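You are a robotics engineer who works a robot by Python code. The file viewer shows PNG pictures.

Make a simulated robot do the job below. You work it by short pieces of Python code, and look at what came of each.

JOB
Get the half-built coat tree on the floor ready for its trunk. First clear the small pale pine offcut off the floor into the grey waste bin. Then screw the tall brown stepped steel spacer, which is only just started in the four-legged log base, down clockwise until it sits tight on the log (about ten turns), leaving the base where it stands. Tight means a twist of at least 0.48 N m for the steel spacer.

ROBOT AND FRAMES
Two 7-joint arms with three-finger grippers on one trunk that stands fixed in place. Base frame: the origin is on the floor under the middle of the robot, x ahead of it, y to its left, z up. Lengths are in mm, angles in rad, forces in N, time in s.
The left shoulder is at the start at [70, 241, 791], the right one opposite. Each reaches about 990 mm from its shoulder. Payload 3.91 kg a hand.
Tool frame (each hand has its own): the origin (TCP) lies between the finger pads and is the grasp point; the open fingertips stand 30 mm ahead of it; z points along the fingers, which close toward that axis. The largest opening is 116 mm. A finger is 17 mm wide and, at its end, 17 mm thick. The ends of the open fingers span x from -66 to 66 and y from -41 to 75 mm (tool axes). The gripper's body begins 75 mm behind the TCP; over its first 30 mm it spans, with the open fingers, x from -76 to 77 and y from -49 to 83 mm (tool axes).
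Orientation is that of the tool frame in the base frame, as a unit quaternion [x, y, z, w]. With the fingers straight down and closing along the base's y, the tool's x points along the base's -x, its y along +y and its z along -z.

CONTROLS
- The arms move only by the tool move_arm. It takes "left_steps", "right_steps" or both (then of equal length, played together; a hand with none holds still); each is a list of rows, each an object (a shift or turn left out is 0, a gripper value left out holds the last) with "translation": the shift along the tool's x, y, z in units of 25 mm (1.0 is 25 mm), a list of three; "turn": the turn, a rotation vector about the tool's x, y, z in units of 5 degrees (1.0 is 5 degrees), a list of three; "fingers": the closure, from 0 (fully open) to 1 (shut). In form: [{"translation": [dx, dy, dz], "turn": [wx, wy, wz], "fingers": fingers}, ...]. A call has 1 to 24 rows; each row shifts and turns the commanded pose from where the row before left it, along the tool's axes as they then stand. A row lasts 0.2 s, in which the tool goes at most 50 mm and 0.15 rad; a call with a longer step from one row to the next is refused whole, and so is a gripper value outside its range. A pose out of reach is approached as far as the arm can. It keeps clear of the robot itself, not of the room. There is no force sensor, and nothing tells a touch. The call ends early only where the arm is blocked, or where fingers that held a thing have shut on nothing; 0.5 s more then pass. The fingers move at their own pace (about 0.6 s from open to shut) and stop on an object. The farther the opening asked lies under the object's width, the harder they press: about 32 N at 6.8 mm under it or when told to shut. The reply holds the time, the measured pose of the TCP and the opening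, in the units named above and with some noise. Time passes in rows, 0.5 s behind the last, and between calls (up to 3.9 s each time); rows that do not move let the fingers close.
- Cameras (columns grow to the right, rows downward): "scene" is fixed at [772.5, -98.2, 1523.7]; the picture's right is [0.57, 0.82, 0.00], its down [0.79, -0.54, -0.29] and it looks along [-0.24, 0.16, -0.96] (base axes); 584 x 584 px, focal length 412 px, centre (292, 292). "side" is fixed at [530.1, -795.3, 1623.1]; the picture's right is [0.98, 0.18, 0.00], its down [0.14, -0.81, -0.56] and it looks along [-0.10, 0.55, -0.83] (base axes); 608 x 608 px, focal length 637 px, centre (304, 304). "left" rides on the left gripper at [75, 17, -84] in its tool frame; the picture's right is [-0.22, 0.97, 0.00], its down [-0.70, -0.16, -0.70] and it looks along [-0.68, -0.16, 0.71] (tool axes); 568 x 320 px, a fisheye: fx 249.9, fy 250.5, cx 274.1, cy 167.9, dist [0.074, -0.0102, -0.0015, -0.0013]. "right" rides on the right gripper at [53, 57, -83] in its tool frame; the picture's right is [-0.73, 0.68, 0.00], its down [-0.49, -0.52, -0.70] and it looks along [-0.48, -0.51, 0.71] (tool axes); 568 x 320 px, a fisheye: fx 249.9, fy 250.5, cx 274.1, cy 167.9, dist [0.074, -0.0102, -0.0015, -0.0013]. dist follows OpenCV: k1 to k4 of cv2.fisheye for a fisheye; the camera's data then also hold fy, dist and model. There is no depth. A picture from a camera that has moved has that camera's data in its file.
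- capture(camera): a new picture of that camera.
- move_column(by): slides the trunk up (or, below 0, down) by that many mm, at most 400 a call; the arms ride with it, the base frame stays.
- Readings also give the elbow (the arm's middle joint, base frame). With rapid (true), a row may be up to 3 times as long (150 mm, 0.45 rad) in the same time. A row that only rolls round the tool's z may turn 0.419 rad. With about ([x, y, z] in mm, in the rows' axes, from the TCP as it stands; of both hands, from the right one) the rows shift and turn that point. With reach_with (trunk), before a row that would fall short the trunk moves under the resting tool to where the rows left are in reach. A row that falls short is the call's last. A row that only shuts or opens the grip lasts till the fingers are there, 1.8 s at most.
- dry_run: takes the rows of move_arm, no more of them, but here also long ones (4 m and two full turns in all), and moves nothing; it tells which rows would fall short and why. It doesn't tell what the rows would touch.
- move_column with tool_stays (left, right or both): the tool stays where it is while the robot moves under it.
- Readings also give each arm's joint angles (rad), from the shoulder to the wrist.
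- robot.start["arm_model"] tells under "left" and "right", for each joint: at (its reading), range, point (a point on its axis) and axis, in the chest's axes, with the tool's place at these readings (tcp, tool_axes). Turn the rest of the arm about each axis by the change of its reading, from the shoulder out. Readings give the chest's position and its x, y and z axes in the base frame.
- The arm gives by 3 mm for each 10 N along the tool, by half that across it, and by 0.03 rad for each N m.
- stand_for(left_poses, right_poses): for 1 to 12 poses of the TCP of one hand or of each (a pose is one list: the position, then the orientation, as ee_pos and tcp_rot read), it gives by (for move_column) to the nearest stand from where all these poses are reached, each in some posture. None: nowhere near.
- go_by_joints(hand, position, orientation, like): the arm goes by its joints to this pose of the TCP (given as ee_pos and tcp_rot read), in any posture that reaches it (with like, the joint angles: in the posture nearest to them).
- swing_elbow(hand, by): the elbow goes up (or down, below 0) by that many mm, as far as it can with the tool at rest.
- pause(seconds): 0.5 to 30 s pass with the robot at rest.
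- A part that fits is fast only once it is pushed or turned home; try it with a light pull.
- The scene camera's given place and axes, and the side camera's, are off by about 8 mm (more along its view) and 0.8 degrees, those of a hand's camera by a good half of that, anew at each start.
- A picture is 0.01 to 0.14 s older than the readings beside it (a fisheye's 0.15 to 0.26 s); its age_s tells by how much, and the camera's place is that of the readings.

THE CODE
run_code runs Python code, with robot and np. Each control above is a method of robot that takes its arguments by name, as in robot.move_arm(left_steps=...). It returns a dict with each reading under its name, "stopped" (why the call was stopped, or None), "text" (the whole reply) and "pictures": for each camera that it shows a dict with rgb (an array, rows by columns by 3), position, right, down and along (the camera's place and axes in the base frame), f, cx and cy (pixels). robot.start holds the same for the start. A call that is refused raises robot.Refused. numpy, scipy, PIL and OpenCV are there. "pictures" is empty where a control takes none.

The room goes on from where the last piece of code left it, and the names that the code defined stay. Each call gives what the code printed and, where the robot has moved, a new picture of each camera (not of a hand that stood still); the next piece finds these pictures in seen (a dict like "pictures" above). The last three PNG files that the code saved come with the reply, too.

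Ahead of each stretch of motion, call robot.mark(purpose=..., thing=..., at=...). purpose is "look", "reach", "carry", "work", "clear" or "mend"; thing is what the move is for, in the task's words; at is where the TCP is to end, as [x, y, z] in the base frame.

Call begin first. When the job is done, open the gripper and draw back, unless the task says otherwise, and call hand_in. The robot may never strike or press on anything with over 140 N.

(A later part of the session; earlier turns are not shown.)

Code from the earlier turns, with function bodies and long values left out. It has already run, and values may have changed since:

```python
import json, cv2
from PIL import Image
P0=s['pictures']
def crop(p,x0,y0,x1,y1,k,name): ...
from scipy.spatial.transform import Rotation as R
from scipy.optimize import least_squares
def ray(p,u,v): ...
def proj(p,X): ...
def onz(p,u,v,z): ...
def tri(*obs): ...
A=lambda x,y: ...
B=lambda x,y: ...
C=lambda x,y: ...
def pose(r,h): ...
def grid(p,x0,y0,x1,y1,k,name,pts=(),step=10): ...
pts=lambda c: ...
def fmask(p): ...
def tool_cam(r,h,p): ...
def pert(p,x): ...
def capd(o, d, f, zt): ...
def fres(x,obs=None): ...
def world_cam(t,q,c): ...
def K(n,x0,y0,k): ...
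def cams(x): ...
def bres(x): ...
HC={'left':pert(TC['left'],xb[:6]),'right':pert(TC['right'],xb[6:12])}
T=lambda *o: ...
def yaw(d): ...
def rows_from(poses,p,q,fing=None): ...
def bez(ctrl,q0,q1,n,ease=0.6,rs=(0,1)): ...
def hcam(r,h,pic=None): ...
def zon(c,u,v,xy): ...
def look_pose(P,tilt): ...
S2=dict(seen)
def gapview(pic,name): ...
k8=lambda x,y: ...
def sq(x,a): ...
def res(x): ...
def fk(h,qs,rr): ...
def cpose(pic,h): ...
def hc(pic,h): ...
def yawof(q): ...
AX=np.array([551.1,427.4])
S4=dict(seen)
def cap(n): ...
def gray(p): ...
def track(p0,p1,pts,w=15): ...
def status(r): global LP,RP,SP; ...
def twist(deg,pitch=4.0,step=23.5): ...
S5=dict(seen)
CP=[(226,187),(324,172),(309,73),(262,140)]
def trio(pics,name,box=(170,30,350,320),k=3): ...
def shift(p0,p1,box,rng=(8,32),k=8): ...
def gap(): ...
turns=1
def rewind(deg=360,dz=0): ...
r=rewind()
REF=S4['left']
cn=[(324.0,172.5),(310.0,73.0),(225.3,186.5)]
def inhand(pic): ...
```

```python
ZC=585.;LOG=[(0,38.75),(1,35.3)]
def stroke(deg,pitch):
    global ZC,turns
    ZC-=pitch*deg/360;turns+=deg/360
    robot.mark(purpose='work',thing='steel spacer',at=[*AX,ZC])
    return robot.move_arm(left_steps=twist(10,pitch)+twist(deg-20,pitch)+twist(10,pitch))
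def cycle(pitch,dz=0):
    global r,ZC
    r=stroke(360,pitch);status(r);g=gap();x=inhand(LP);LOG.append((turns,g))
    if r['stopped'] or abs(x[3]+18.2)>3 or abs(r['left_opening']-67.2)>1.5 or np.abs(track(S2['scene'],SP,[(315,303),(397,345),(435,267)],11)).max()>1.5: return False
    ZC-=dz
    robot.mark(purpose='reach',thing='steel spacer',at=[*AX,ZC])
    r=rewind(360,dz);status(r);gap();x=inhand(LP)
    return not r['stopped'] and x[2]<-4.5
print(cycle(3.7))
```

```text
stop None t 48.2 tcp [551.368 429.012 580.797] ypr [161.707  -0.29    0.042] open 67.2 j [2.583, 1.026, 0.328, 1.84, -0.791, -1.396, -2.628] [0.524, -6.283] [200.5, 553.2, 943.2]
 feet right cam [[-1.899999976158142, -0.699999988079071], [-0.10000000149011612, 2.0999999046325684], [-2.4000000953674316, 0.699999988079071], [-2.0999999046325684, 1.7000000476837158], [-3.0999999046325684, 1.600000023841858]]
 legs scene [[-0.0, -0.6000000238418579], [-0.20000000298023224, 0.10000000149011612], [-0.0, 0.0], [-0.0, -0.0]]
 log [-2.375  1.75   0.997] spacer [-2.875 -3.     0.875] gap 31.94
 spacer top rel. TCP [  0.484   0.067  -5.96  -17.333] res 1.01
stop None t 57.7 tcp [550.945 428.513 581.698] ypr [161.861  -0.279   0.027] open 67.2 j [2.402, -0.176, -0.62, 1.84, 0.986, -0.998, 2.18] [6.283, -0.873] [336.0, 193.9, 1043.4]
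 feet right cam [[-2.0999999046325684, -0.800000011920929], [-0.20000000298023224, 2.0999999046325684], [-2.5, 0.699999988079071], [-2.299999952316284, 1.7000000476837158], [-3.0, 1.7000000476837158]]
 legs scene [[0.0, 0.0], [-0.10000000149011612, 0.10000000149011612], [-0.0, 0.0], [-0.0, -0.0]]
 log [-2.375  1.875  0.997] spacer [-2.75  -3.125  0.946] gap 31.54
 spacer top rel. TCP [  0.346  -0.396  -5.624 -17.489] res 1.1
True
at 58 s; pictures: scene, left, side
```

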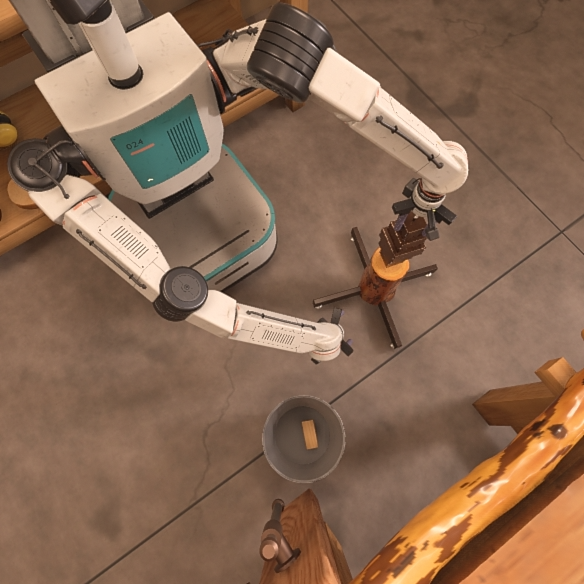

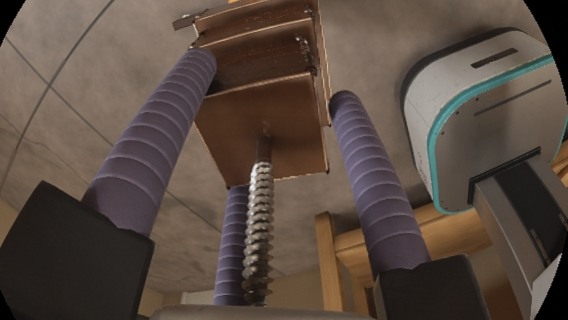

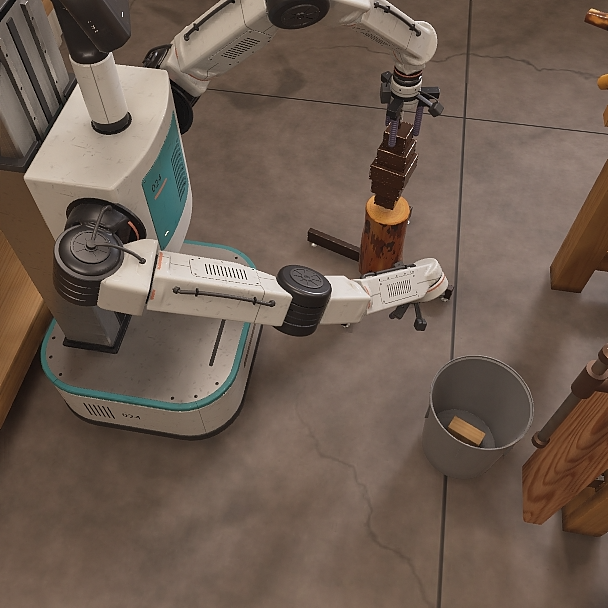

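```python
for i in range(3):
    ok=cycle(3.4);print('turns',turns,ok)
    if not ok: break
```

```text
stop None t 61.5 tcp [551.046 428.964 576.661] ypr [161.54   -0.262  -0.054] open 67.2 j [2.581, 1.025, 0.321, 1.841, -0.796, -1.386, -2.637] [0.524, -6.283] [201.0, 547.9, 944.3]
 feet right cam [[-2.0999999046325684, -0.6000000238418579], [0.10000000149011612, 1.7999999523162842], [-2.5999999046325684, 0.699999988079071], [-2.4000000953674316, 1.7000000476837158], [-3.700000047683716, 1.7999999523162842]]
 legs scene [[-0.0, -0.699999988079071], [-0.20000000298023224, 0.10000000149011612], [-0.0, 0.0], [-0.0, -0.0]]
 log [-2.625  2.125  0.997] spacer [-2.75  -5.125  0.859] gap 28.28
 spacer top rel. TCP [  0.567  -0.149  -5.734 -17.078] res 0.9
stop None t 71.1 tcp [551.921 428.367 578.236] ypr [161.815  -0.035  -0.177] open 67.2 j [2.396, -0.171, -0.618, 1.838, 0.988, -0.998, 2.178] [6.283, -0.873] [340.3, 196.9, 1041.9]
 feet right cam [[-2.200000047683716, -0.699999988079071], [-0.30000001192092896, 2.0999999046325684], [-2.700000047683716, 0.6000000238418579], [-2.4000000953674316, 1.7000000476837158], [-3.200000047683716, 1.7000000476837158]]
 legs scene [[0.0, 0.0], [-0.10000000149011612, 0.10000000149011612], [-0.0, 0.0], [-0.0, -0.0]]
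 log [-2.5    1.875  0.997] spacer [-3.    -5.75   0.914] gap 27.79
 spacer top rel. TCP [  0.53    0.058  -5.921 -17.388] res 0.85
turns 3.0 True
stop None t 75.0 tcp [552.146 428.876 573.433] ypr [161.384  -0.256   0.036] open 67.2 j [2.567, 1.03, 0.33, 1.841, -0.805, -1.382, -2.635] [0.524, -6.283] [203.1, 551.1, 942.9]
 feet right cam [[-1.899999976158142, -0.30000001192092896], [-0.20000000298023224, 2.4000000953674316], [-2.5999999046325684, 0.8999999761581421], [-2.299999952316284, 1.899999976158142], [-3.200000047683716, 1.7999999523162842]]
 legs scene [[-0.0, -0.6000000238418579], [-0.20000000298023224, 0.10000000149011612], [-0.0, 0.0], [-0.0, -0.0]]
 log [-2.5    2.125  0.997] spacer [-2.5   -7.625  0.835] gap 24.75
 spacer top rel. TCP [  0.699   0.181  -5.925 -17.042] res 0.86
stop None t 84.6 tcp [550.372 428.594 575.603] ypr [161.796  -0.198  -0.242] open 67.2 j [2.391, -0.169, -0.614, 1.84, 0.991, -0.99, 2.171] [6.283, -0.873] [339.4, 198.3, 1039.7]
 feet right cam [[-2.0, -0.30000001192092896], [-0.4000000059604645, 2.4000000953674316], [-2.799999952316284, 0.800000011920929], [-2.4000000953674316, 2.0], [-3.0, 2.0]]
 legs scene [[0.0, 0.0], [-0.10000000149011612, 0.10000000149011612], [-0.0, 0.0], [-0.0, -0.0]]
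 log [-2.5    2.25   0.997] spacer [-2.625 -8.125  0.927] gap 23.82
 spacer top rel. TCP [  0.654   0.194  -6.583 -17.098] res 0.64
turns 4.0 True
stop None t 88.5 tcp [552.374 428.832 571.55 ] ypr [161.658  -0.27    0.085] open 67.2 j [2.567, 1.023, 0.321, 1.843, -0.808, -1.367, -2.639] [0.524, -6.283] [205.0, 550.3, 943.7]
 feet right cam [[-1.7999999523162842, -0.10000000149011612], [-0.10000000149011612, 2.5], [-2.5999999046325684, 0.8999999761581421], [-2.4000000953674316, 1.899999976158142], [-3.200000047683716, 1.899999976158142]]
 legs scene [[-0.0, -0.6000000238418579], [-0.20000000298023224, 0.10000000149011612], [-0.0, 0.0], [-0.0, -0.0]]
 log [-2.5    2.25   0.997] spacer [ -2.375 -10.375   0.843] gap 20.59
 spacer top rel. TCP [  0.755   0.333  -6.535 -16.83 ] res 0.81
stop None t 97.9 tcp [551.448 428.707 569.437] ypr [161.536  -0.125  -0.028] open 67.2 j [2.384, -0.168, -0.613, 1.838, 0.99, -0.983, 2.166] [6.283, -0.873] [340.8, 196.2, 1039.1]
 feet right cam [[-1.899999976158142, -0.20000000298023224], [-0.30000001192092896, 2.5], [-2.700000047683716, 0.8999999761581421], [-2.4000000953674316, 2.0], [-3.0, 2.0]]
 legs scene [[0.0, 0.0], [-0.10000000149011612, 0.10000000149011612], [-0.0, 0.0], [-0.0, -0.0]]
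 log [-2.5    2.25   0.997] spacer [ -2.75  -10.875   0.901] gap 19.88
 spacer top rel. TCP [  0.312  -0.457  -6.171 -17.307] res 0.86
turns 5.0 True
at 98 s; pictures: scene, left, side
```

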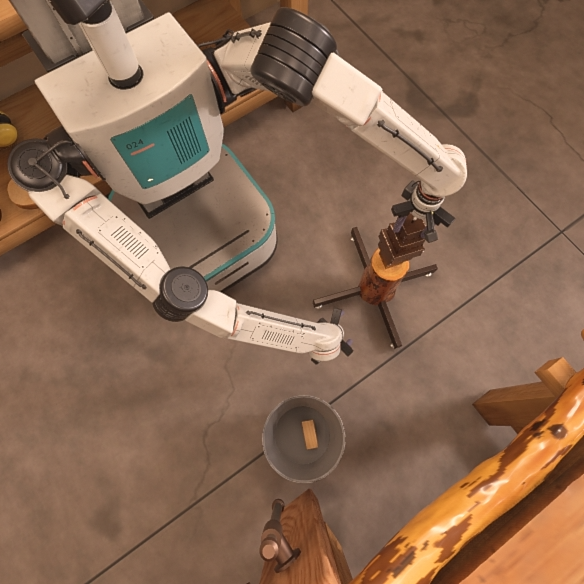

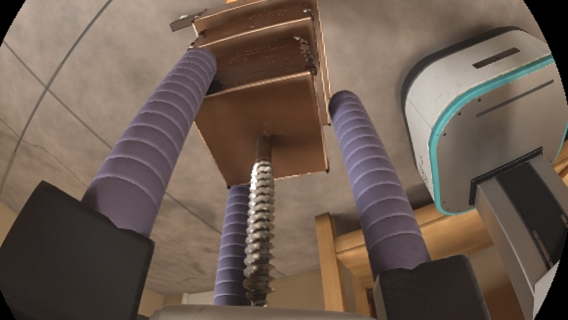

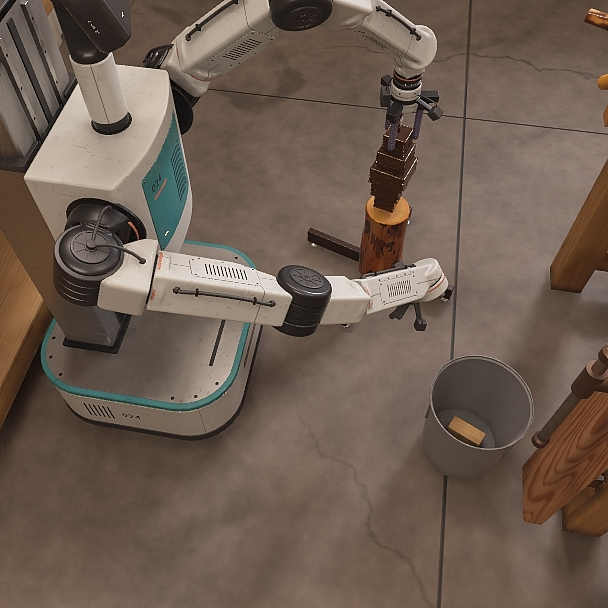

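```python
for i in range(3):
    ok=cycle(3.6);print('turns',turns,ok)
    if not ok: break
trio([S2['right'],RP],'b.png',(205,235,315,320),7)
```

```text
stop None t 101.8 tcp [550.325 428.974 567.478] ypr [161.387  -0.174  -0.031] open 67.2 j [2.564, 1.018, 0.314, 1.841, -0.808, -1.353, -2.649] [0.524, -6.283] [209.2, 550.0, 942.1]
 feet right cam [[-1.899999976158142, -0.10000000149011612], [-0.0, 2.4000000953674316], [-2.5, 0.8999999761581421], [-2.4000000953674316, 1.899999976158142], [-3.4000000953674316, 1.899999976158142]]
 legs scene [[-0.0, -0.6000000238418579], [-0.20000000298023224, 0.10000000149011612], [-0.0, -0.0], [-0.0, -0.0]]
 log [-2.5    2.25   0.997] spacer [ -2.75  -13.5     0.893] gap 16.11
 spacer top rel. TCP [  0.549  -0.264  -6.362 -16.909] res 0.82
stop None t 111.4 tcp [550.867 427.847 567.834] ypr [161.662   0.007  -0.106] open 67.2 j [2.379, -0.166, -0.611, 1.836, 0.991, -0.981, 2.164] [6.283, -0.873] [344.7, 199.8, 1038.2]
 feet right cam [[-1.899999976158142, -0.30000001192092896], [-0.6000000238418579, 2.4000000953674316], [-2.799999952316284, 0.800000011920929], [-2.299999952316284, 1.899999976158142], [-2.799999952316284, 2.0]]
 legs scene [[0.0, 0.0], [-0.10000000149011612, 0.10000000149011612], [-0.0, 0.0], [-0.0, -0.0]]
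 log [-2.5    2.25   0.997] spacer [ -2.625 -13.5     0.903] gap 16.11
 spacer top rel. TCP [  0.466   0.166  -7.272 -17.257] res 0.62
turns 6.0 True
stop None t 115.2 tcp [551.35  428.318 565.102] ypr [161.435  -0.283   0.037] open 67.2 j [2.557, 1.021, 0.316, 1.845, -0.822, -1.347, -2.644] [0.524, -6.283] [206.9, 551.7, 943.1]
 feet right cam [[-2.0, -0.4000000059604645], [-0.20000000298023224, 2.4000000953674316], [-2.700000047683716, 0.8999999761581421], [-2.299999952316284, 1.7999999523162842], [-3.0999999046325684, 1.899999976158142]]
 legs scene [[-0.0, -0.6000000238418579], [-0.20000000298023224, 0.10000000149011612], [-0.0, 0.0], [-0.0, -0.0]]
 log [-2.5    2.25   0.997] spacer [ -2.25  -15.25    0.858] gap 13.58
 spacer top rel. TCP [  0.615   0.218  -7.088 -17.004] res 0.83
stop None t 124.9 tcp [551.014 428.742 563.813] ypr [161.921  -0.013  -0.248] open 67.2 j [2.372, -0.164, -0.611, 1.836, 0.998, -0.974, 2.159] [6.283, -0.873] [344.0, 196.1, 1038.3]
 feet right cam [[-2.4000000953674316, -0.4000000059604645], [-0.5, 2.200000047683716], [-2.9000000953674316, 0.800000011920929], [-2.5, 2.0], [-3.4000000953674316, 2.0]]
 legs scene [[0.0, 0.0], [-0.10000000149011612, 0.10000000149011612], [0.0, 0.10000000149011612], [-0.0, -0.0]]
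 log [-2.875  2.25   0.997] spacer [ -2.75  -16.25    0.905] gap 12.16
 spacer top rel. TCP [  0.247  -0.462  -7.35  -17.461] res 0.63
turns 7.0 True
stop None t 128.8 tcp [550.681 427.157 561.43 ] ypr [161.525  -0.279  -0.071] open 67.2 j [2.555, 1.016, 0.307, 1.843, -0.82, -1.333, -2.655] [0.524, -6.283] [209.4, 551.7, 944.5]
 feet right cam [[-2.200000047683716, -0.10000000149011612], [-0.30000001192092896, 2.299999952316284], [-2.799999952316284, 0.8999999761581421], [-2.4000000953674316, 1.7999999523162842], [-3.4000000953674316, 2.0]]
 legs scene [[-0.0, -0.6000000238418579], [-0.20000000298023224, 0.10000000149011612], [0.0, 0.10000000149011612], [-0.0, -0.0]]
 log [-2.75   2.375  0.997] spacer [ -2.875 -18.875   0.865] gap 8.21
 spacer top rel. TCP [  0.401  -0.264  -7.607 -17.042] res 0.84
stop None t 138.4 tcp [550.99  428.728 561.437] ypr [161.896  -0.19   -0.208] open 67.2 j [2.368, -0.159, -0.607, 1.836, 0.997, -0.962, 2.155] [6.283, -0.873] [343.2, 202.8, 1036.6]
 feet right cam [[-2.0999999046325684, -0.20000000298023224], [-0.30000001192092896, 2.299999952316284], [-2.5999999046325684, 0.8999999761581421], [-2.5999999046325684, 2.0999999046325684], [-3.4000000953674316, 2.0]]
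 legs scene [[-0.0, 0.0], [-0.10000000149011612, 0.10000000149011612], [0.0, 0.10000000149011612], [-0.0, -0.0]]
 log [-2.75   2.25   0.997] spacer [ -2.625 -19.      0.884] gap 8.19
 spacer top rel. TCP [  0.228  -0.496  -8.208 -17.568] res 0.81
turns 8.0 True
at 138 s; pictures: scene, left, side, b.png
```

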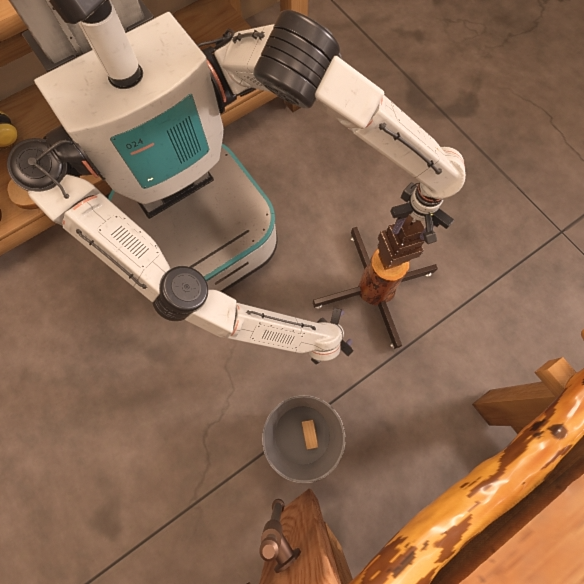

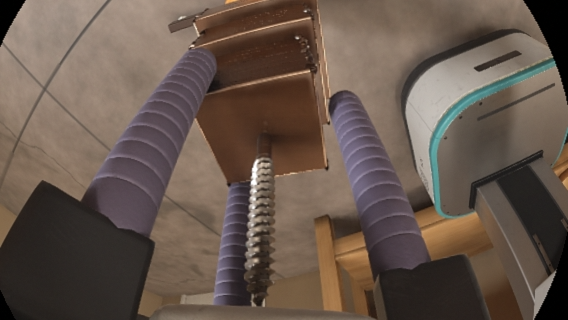

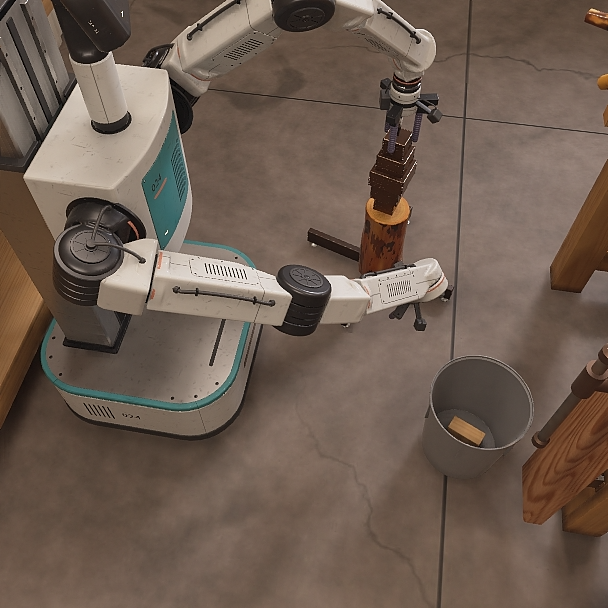

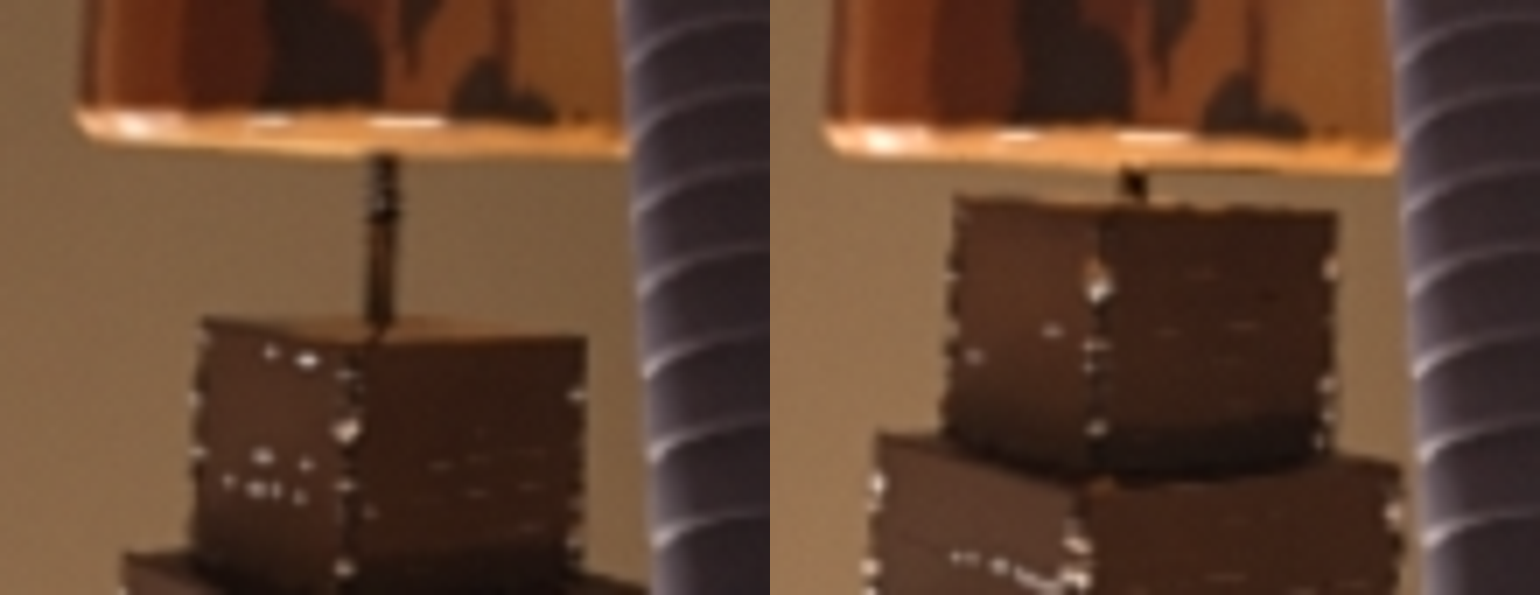

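```python
RP8=RP
ok=cycle(3.7,dz=1.0);print('turns',turns,ok)
def avg(n,k=8):
    ps=[cap(n) for _ in range(k)];p=dict(ps[0]);p['f32']=np.mean([np.array(x['rgb'],float) for x in ps],0);p['rgb']=p['f32'].round().astype(np.uint8);return p
RP9=avg('right')
trio([RP8,RP9],'b.png',(215,243,295,283),10)
for u in(240,250,268,278):
    print(u,[np.array(x['rgb'])[252:266,u-1:u+2,0].mean(1).round().astype(int).tolist() for x in(RP8,RP9)])
```

```text
stop None t 142.2 tcp [551.463 429.292 558.139] ypr [161.539  -0.205  -0.036] open 67.2 j [2.548, 1.014, 0.305, 1.841, -0.824, -1.326, -2.655] [0.524, -6.283] [209.8, 547.1, 943.1]
 feet right cam [[-2.0, -0.10000000149011612], [-0.20000000298023224, 2.5], [-2.5999999046325684, 1.100000023841858], [-2.4000000953674316, 1.899999976158142], [-3.200000047683716, 2.0]]
 legs scene [[-0.0, -0.6000000238418579], [-0.20000000298023224, 0.10000000149011612], [0.0, 0.10000000149011612], [-0.0, -0.0]]
 log [-2.5    2.375  0.997] spacer [ -2.125 -20.      0.852] gap 6.56
 spacer top rel. TCP [  0.338  -0.306  -8.441 -17.243] res 0.87
stop None t 152.0 tcp [551.926 429.535 556.941] ypr [161.598  -0.345  -0.233] open 67.2 j [2.363, -0.157, -0.604, 1.84, 0.998, -0.948, 2.142] [6.283, -0.873] [348.0, 199.2, 1035.7]
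 feet right cam [[-2.200000047683716, -0.4000000059604645], [-0.5, 2.200000047683716], [-2.9000000953674316, 0.8999999761581421], [-2.5, 2.0], [-3.200000047683716, 2.0999999046325684]]
 legs scene [[0.0, 0.0], [-0.10000000149011612, 0.10000000149011612], [0.0, 0.10000000149011612], [-0.0, -0.0]]
 log [-2.75   2.375  0.997] spacer [ -2.5  -21.75   0.87] gap 4.04
 spacer top rel. TCP [  0.11   -0.841  -7.496 -17.576] res 0.96
turns 9.0 True
240 [[77, 158, 251, 229, 232, 218, 174, 146, 140, 140, 129, 101, 75, 74], [70, 133, 209, 218, 226, 209, 170, 143, 109, 80, 72, 74, 75, 74]]
250 [[93, 156, 207, 233, 238, 234, 209, 168, 141, 139, 148, 150, 106, 74], [83, 141, 193, 223, 228, 223, 202, 165, 126, 89, 62, 68, 83, 69]]
268 [[63, 73, 117, 171, 211, 221, 180, 128, 133, 135, 136, 141, 128, 80], [60, 67, 104, 157, 199, 212, 170, 117, 127, 112, 58, 44, 47, 48]]
278 [[62, 63, 85, 141, 194, 222, 205, 163, 139, 133, 133, 134, 111, 70], [59, 59, 78, 129, 182, 212, 204, 167, 136, 117, 61, 43, 45, 45]]
at 153 s; pictures: scene, left, side, b.png
```

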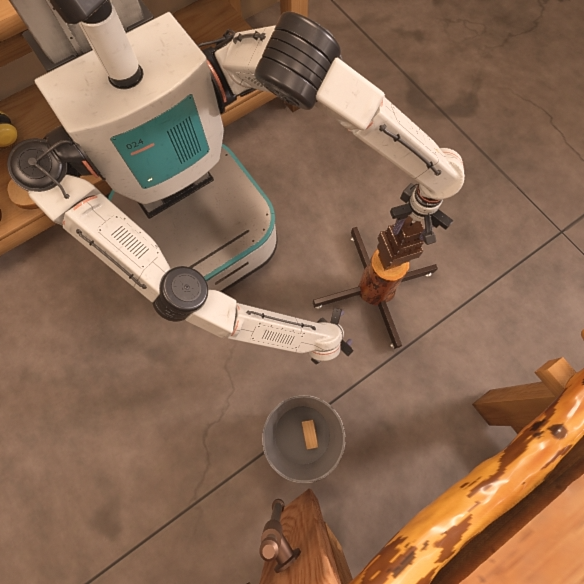

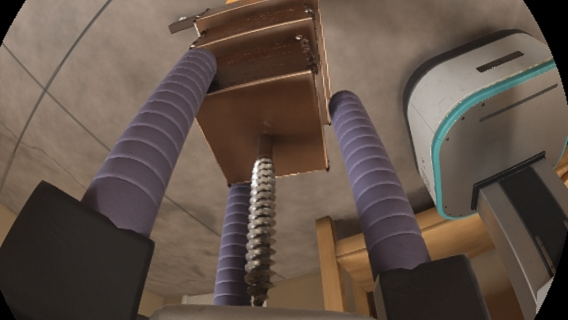

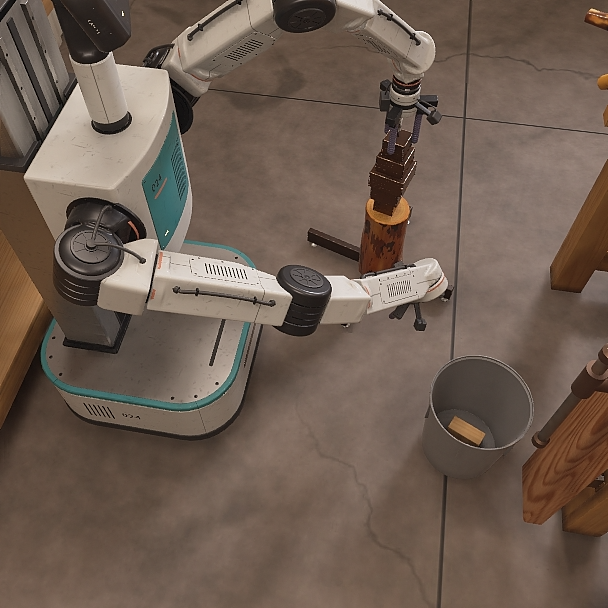

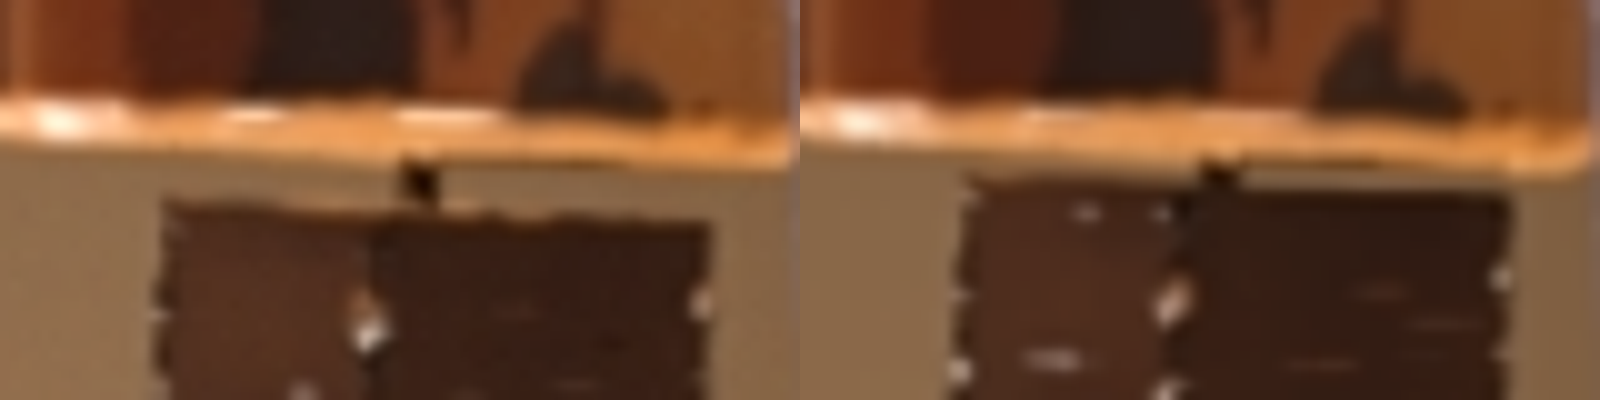

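```python
YC=161.5
def lag(r):
    y1=yawof(pose(r,'left')[1])[0];y2=yawof(cpose(cap('left'),'left')[1])[0]
    w=lambda a:(a+180)%360-180
    return round(w(y1-YC),2),round(w(y2-YC),2)
def go(rows,deg):
    global r,YC,turns,ZC
    r=robot.move_arm(left_steps=rows);YC-=deg;turns+=deg/360;ZC-=3.7*deg/360
    l=lag(r);b=np.abs(track(S2['scene'],cap('scene'),[(315,303),(397,345),(435,267)],11)).max()
    print(round(turns,3),'lag',l,'open',r['left_opening'],'base px',round(float(b),2),r['stopped'])
    return not r['stopped'] and np.mean(l)<0.6 and r['left_opening']<67.6 and b<0.6
robot.mark(purpose='work',thing='steel spacer',at=[*AX,ZC-3.7])
ok=go(twist(10,3.7)+twist(250,3.7)+twist(10,3.7),270)
for i in range(2):
    if ok: ok=go(twist(45,3.7,15),45)
status(r);inhand(LP)
RP10=avg('right')
trio([RP9,RP10],'b.png',(215,243,295,283),10)
for u in(240,250,268,278):
    print(u,[np.array(x['rgb'])[252:266,u-1:u+2,0].mean(1).round().astype(int).tolist() for x in(RP9,RP10)])
```

```text
9.75 lag (np.float64(0.11), np.float64(0.1)) open 67.2 base px 0.22 None
9.875 lag (np.float64(-0.04), np.float64(-0.05)) open 67.2 base px 0.24 None
10.0 lag (np.float64(0.67), np.float64(0.54)) open 67.2 base px 0.23 None
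stop None t 157.9 tcp [550.995 430.263 554.176] ypr [162.041  -0.194  -0.001] open 67.2 j [2.541, 1.014, 0.307, 1.84, -0.829, -1.318, -2.648] [0.524, -6.283] [211.5, 549.2, 939.8]
 feet right cam [[-2.0999999046325684, -0.20000000298023224], [-0.30000001192092896, 2.299999952316284], [-2.700000047683716, 0.8999999761581421], [-2.200000047683716, 1.7999999523162842], [-3.200000047683716, 2.0]]
 legs scene [[-0.0, -0.6000000238418579], [-0.20000000298023224, 0.10000000149011612], [0.0, 0.10000000149011612], [-0.0, -0.0]]
 spacer top rel. TCP [  0.37   -0.674  -7.348 -17.087] res 0.83
240 [[70, 133, 209, 218, 226, 209, 170, 143, 109, 80, 72, 74, 75, 74], [74, 151, 239, 219, 221, 195, 125, 81, 78, 77, 74, 74, 74, 75]]
250 [[83, 141, 193, 223, 228, 223, 202, 165, 126, 89, 62, 68, 83, 69], [90, 151, 199, 223, 228, 207, 138, 80, 67, 66, 67, 70, 73, 75]]
268 [[60, 67, 104, 157, 199, 212, 170, 117, 127, 112, 58, 44, 47, 48], [60, 70, 113, 164, 201, 220, 200, 134, 64, 47, 48, 47, 48, 49]]
278 [[59, 59, 78, 129, 182, 212, 204, 167, 136, 117, 61, 43, 45, 45], [60, 61, 81, 135, 185, 210, 184, 116, 59, 47, 47, 46, 46, 46]]
at 158 s; pictures: scene, left, side, b.png
```

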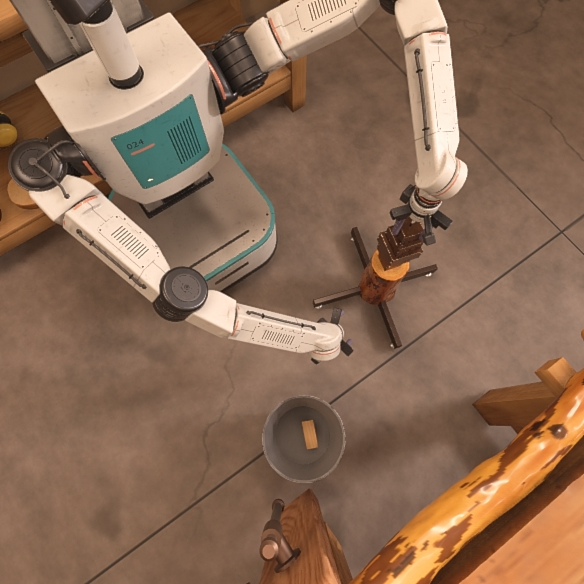

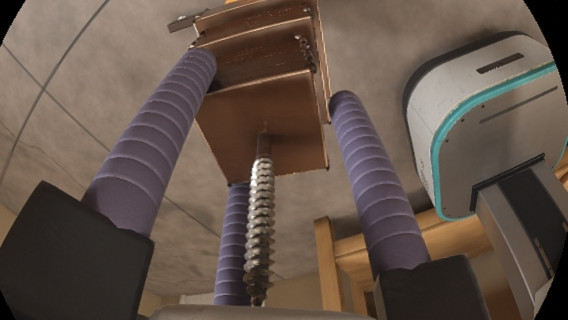

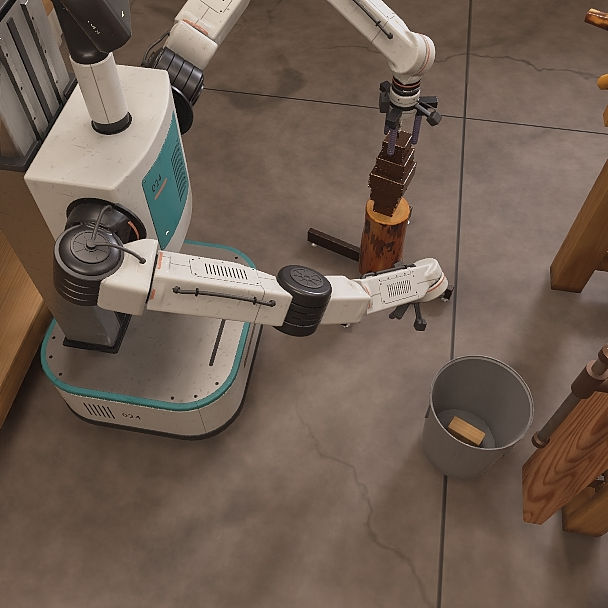

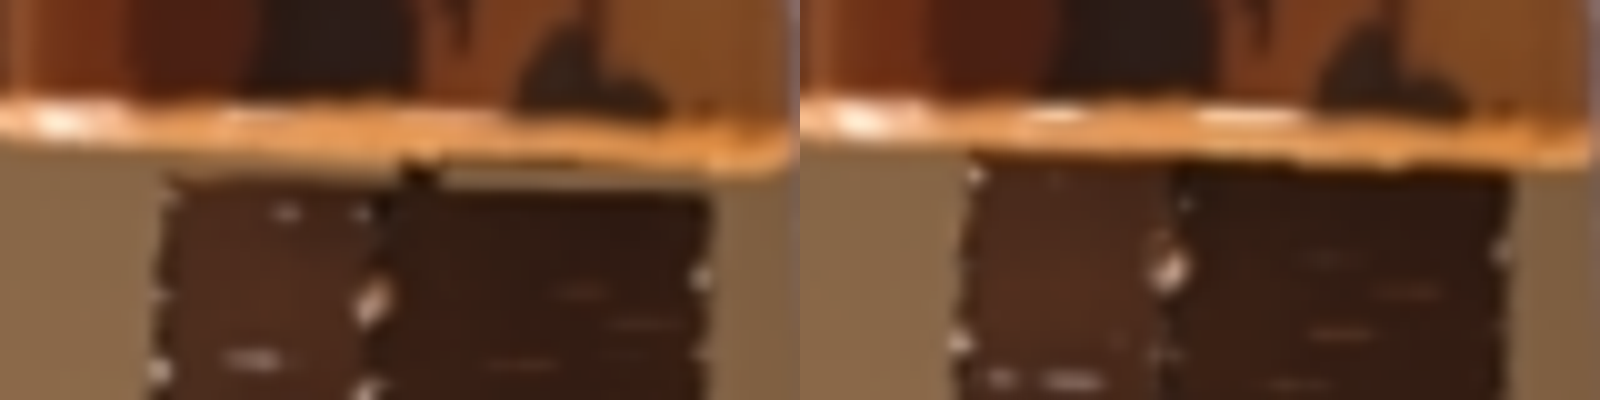

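```python
LP10=LP
ok=go(twist(15,3.7,7.5),15);status(r);inhand(LP)
```

```text
10.042 lag (np.float64(1.45), np.float64(1.55)) open 67.5 base px 0.22 None
stop None t 161.1 tcp [551.164 429.441 553.612] ypr [148.041  -0.043  -0.26 ] open 67.5 j [2.517, 1.047, 0.351, 1.838, -0.843, -1.358, -2.873] [0.175, -6.283] [208.1, 558.1, 928.5]
 feet right cam [[-2.0999999046325684, -0.30000001192092896], [-0.30000001192092896, 2.200000047683716], [-2.700000047683716, 0.8999999761581421], [-2.299999952316284, 1.7999999523162842], [-3.299999952316284, 2.0]]
 legs scene [[-0.0, -0.699999988079071], [-0.20000000298023224, 0.10000000149011612], [-0.0, 0.10000000149011612], [-0.0, -0.0]]
 spacer top rel. TCP [  0.954  -0.589  -7.951 -15.996] res 0.88
at 161 s; pictures: scene, left, side
```

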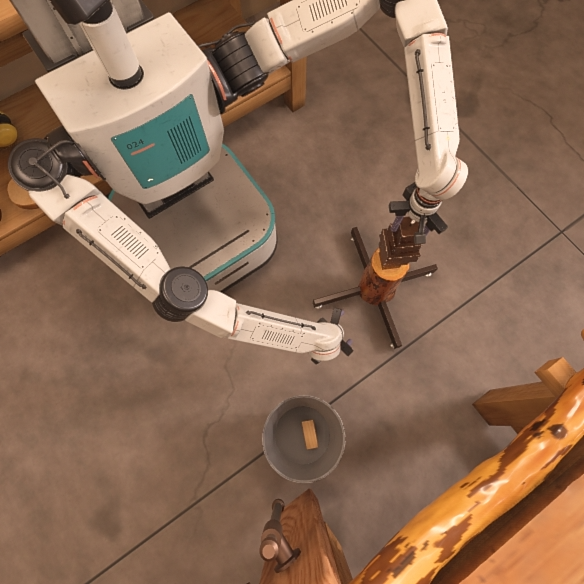

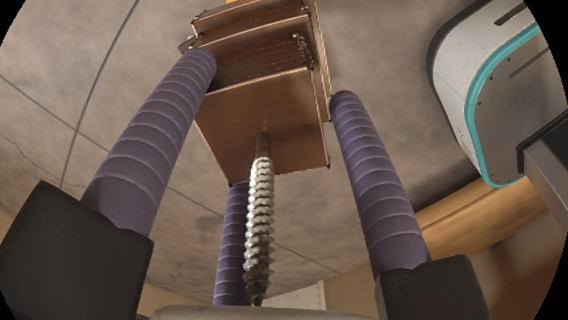

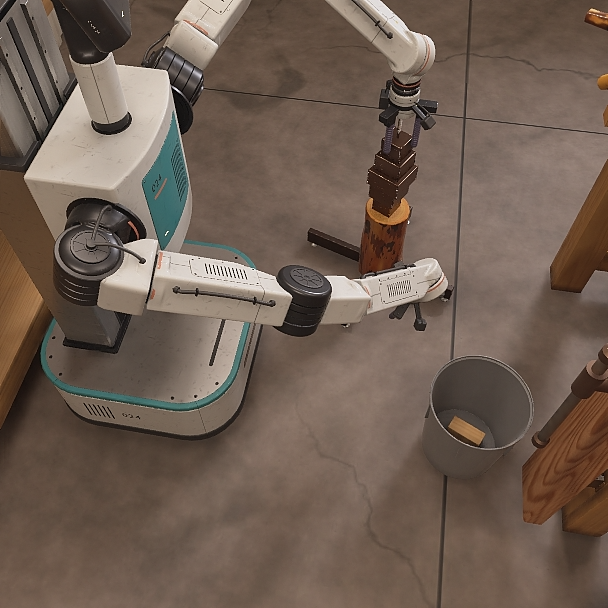

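```python
def fkyaw(r): return yawof(R.from_matrix(fk('left',r['left_joint angles'],r)[1]))[0]
print(fkyaw(r),YC%360)
LP11,RP11=LP,avg('right')
ok=go(twist(5,3.7,2.5),5);status(r);inhand(LP);print(fkyaw(r),YC%360)
RP12=avg('right')
trio([LP10,LP11,LP],'a.png')
trio([RP10,RP11,RP12],'b.png',(210,243,300,320),6)
```

```text
147.82318324382163 146.5
10.056 lag (np.float64(1.78), np.float64(1.84)) open 67.3 base px 0.23 None
stop None t 164.0 tcp [550.92  428.706 553.945] ypr [143.307  -0.016  -0.234] open 67.3 j [2.51, 1.056, 0.363, 1.836, -0.846, -1.368, -2.946] [0.175, -6.283] [208.9, 558.2, 926.2]
 feet right cam [[-2.0, -0.10000000149011612], [-0.30000001192092896, 2.299999952316284], [-2.700000047683716, 0.8999999761581421], [-2.299999952316284, 1.7999999523162842], [-3.299999952316284, 2.0]]
 legs scene [[-0.0, -0.699999988079071], [-0.20000000298023224, 0.10000000149011612], [-0.0, 0.10000000149011612], [-0.0, -0.0]]
 spacer top rel. TCP [  1.222  -0.632  -7.903 -15.361] res 0.93
143.4068391888212 141.5
at 164 s; pictures: scene, left, side, a.png, b.png
```

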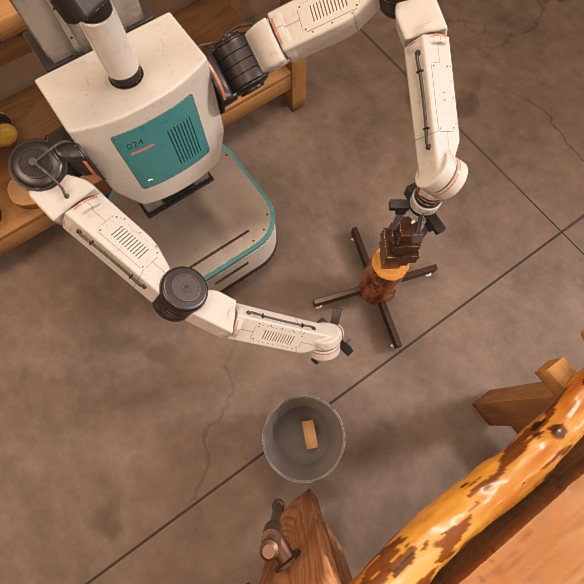

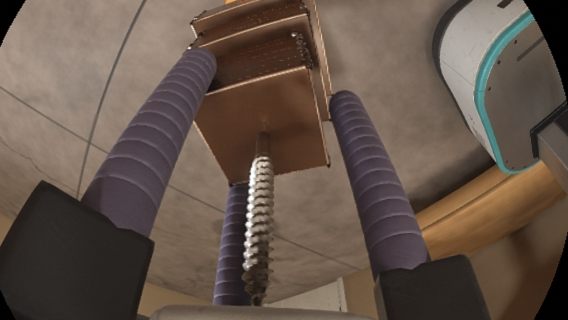

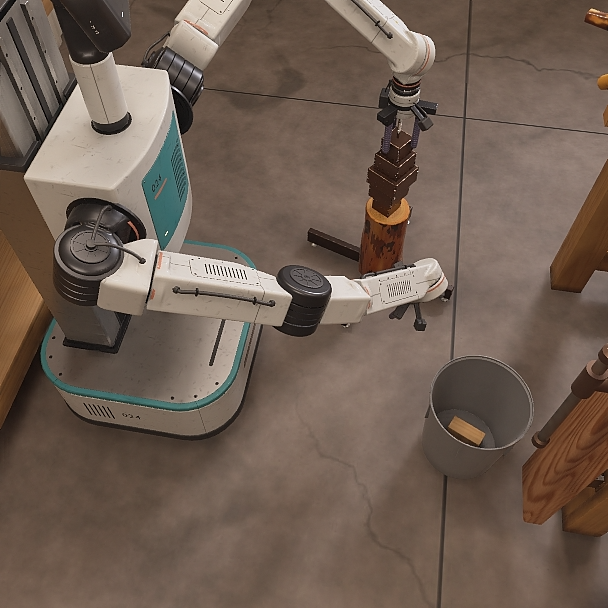

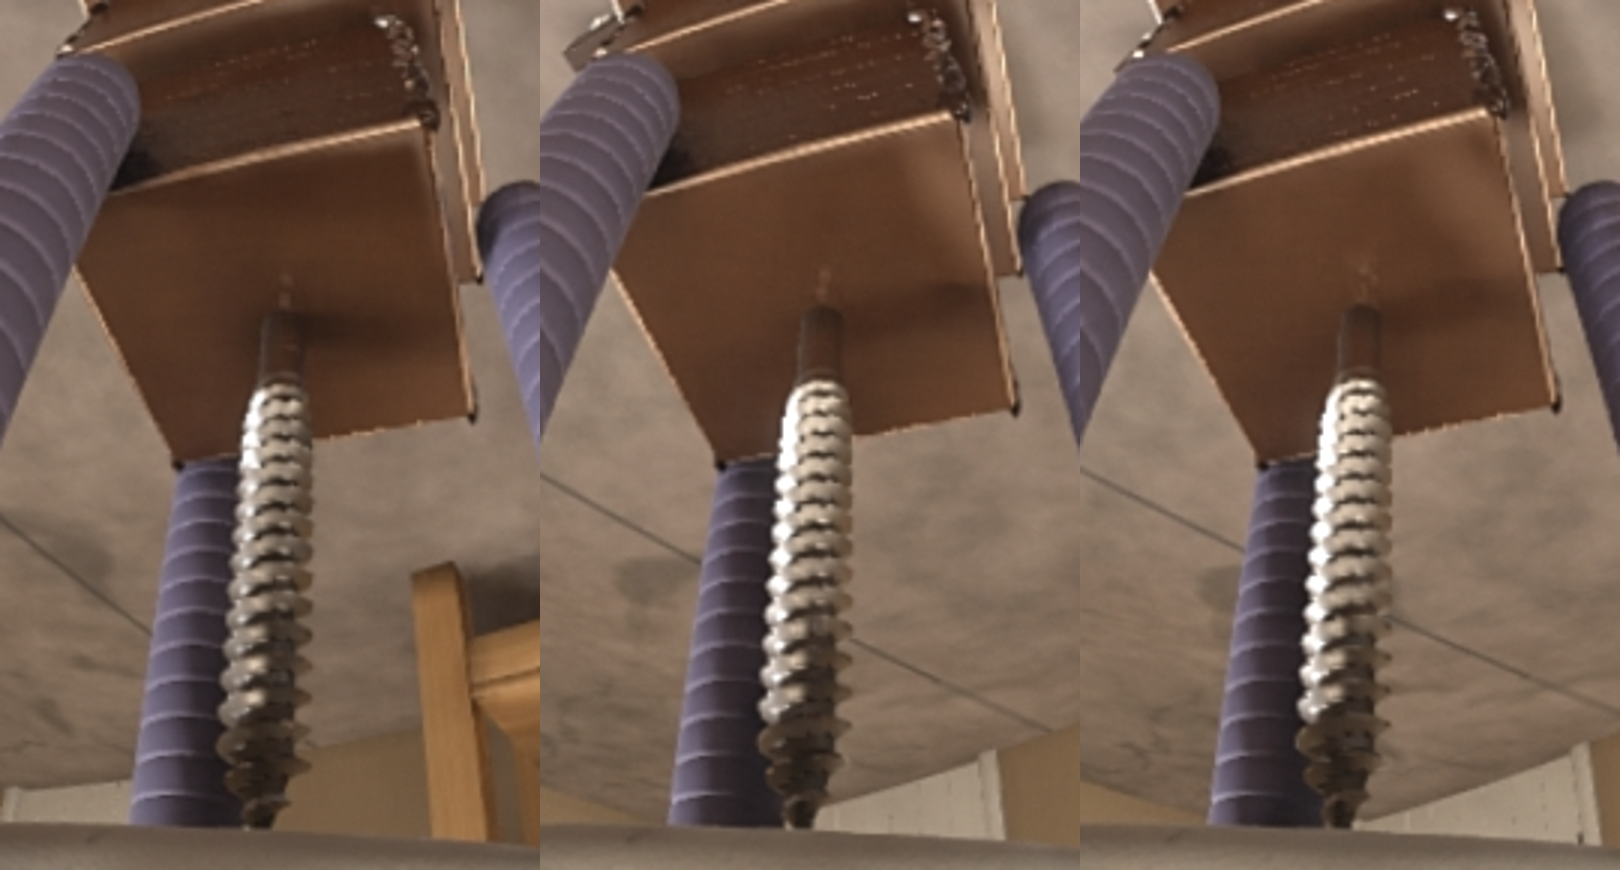

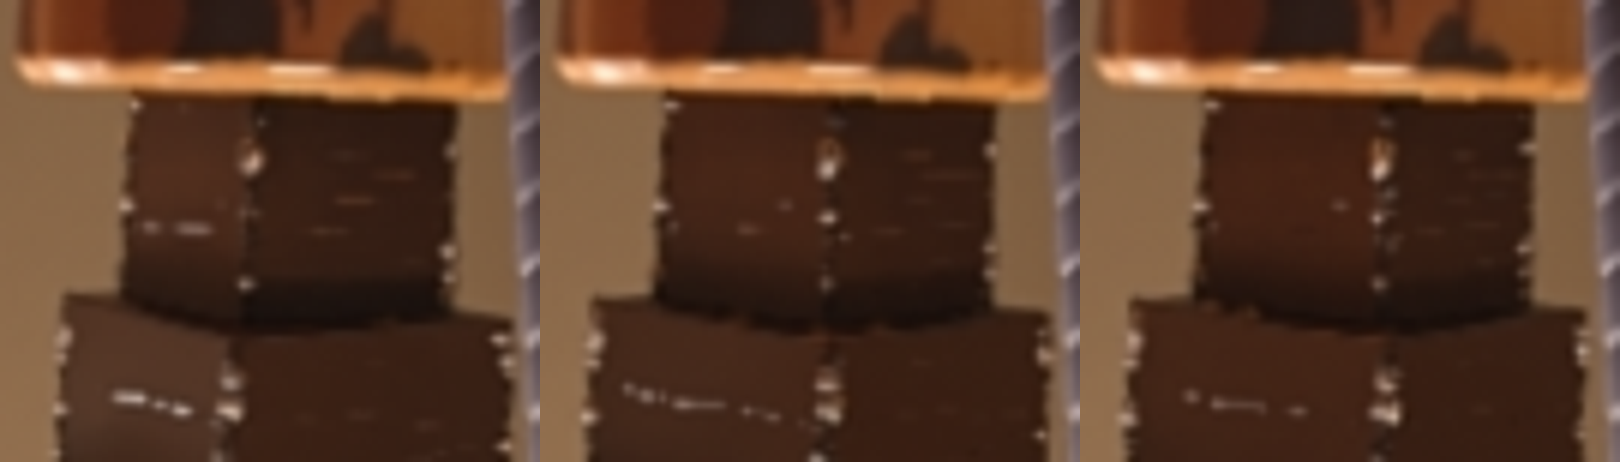

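```python
robot.mark(purpose='clear',thing='steel spacer',at=[*AX,704])
r=robot.move_arm(left_steps=[{'fingers':0.0}]);l=lag(r);print('lag after release',l,r['left_opening'])
if np.mean(l)<0.6:
    r=robot.move_arm(left_steps=[{'translation':[0,0,-d/25]} for d in(18,36,42,36,18)]);status(r)
    RP13=avg('right');trio([RP12,RP13],'b.png',(210,243,300,320),7)
    trio([P0['scene'],SP],'a.png',(240,170,480,500),3)
```

```text
lag after release (np.float64(0.33), np.float64(0.38)) 115.5
stop None t 167.0 tcp [548.63  427.019 702.56 ] ypr [141.944   0.057  -0.276] open 115.5 j [2.604, 1.138, 0.648, 1.778, -0.593, -1.885, -2.754] [0.349, -6.283] [181.3, 568.9, 924.5]
 feet right cam [[-2.200000047683716, -0.4000000059604645], [-0.20000000298023224, 2.200000047683716], [-2.5999999046325684, 0.800000011920929], [-2.5, 1.7999999523162842], [-3.5, 1.7999999523162842]]
 legs scene [[-0.0, -0.699999988079071], [-0.20000000298023224, 0.10000000149011612], [-0.0, 0.10000000149011612], [-0.0, -0.0]]
at 167 s; pictures: scene, left, side, b.png, a.png
```

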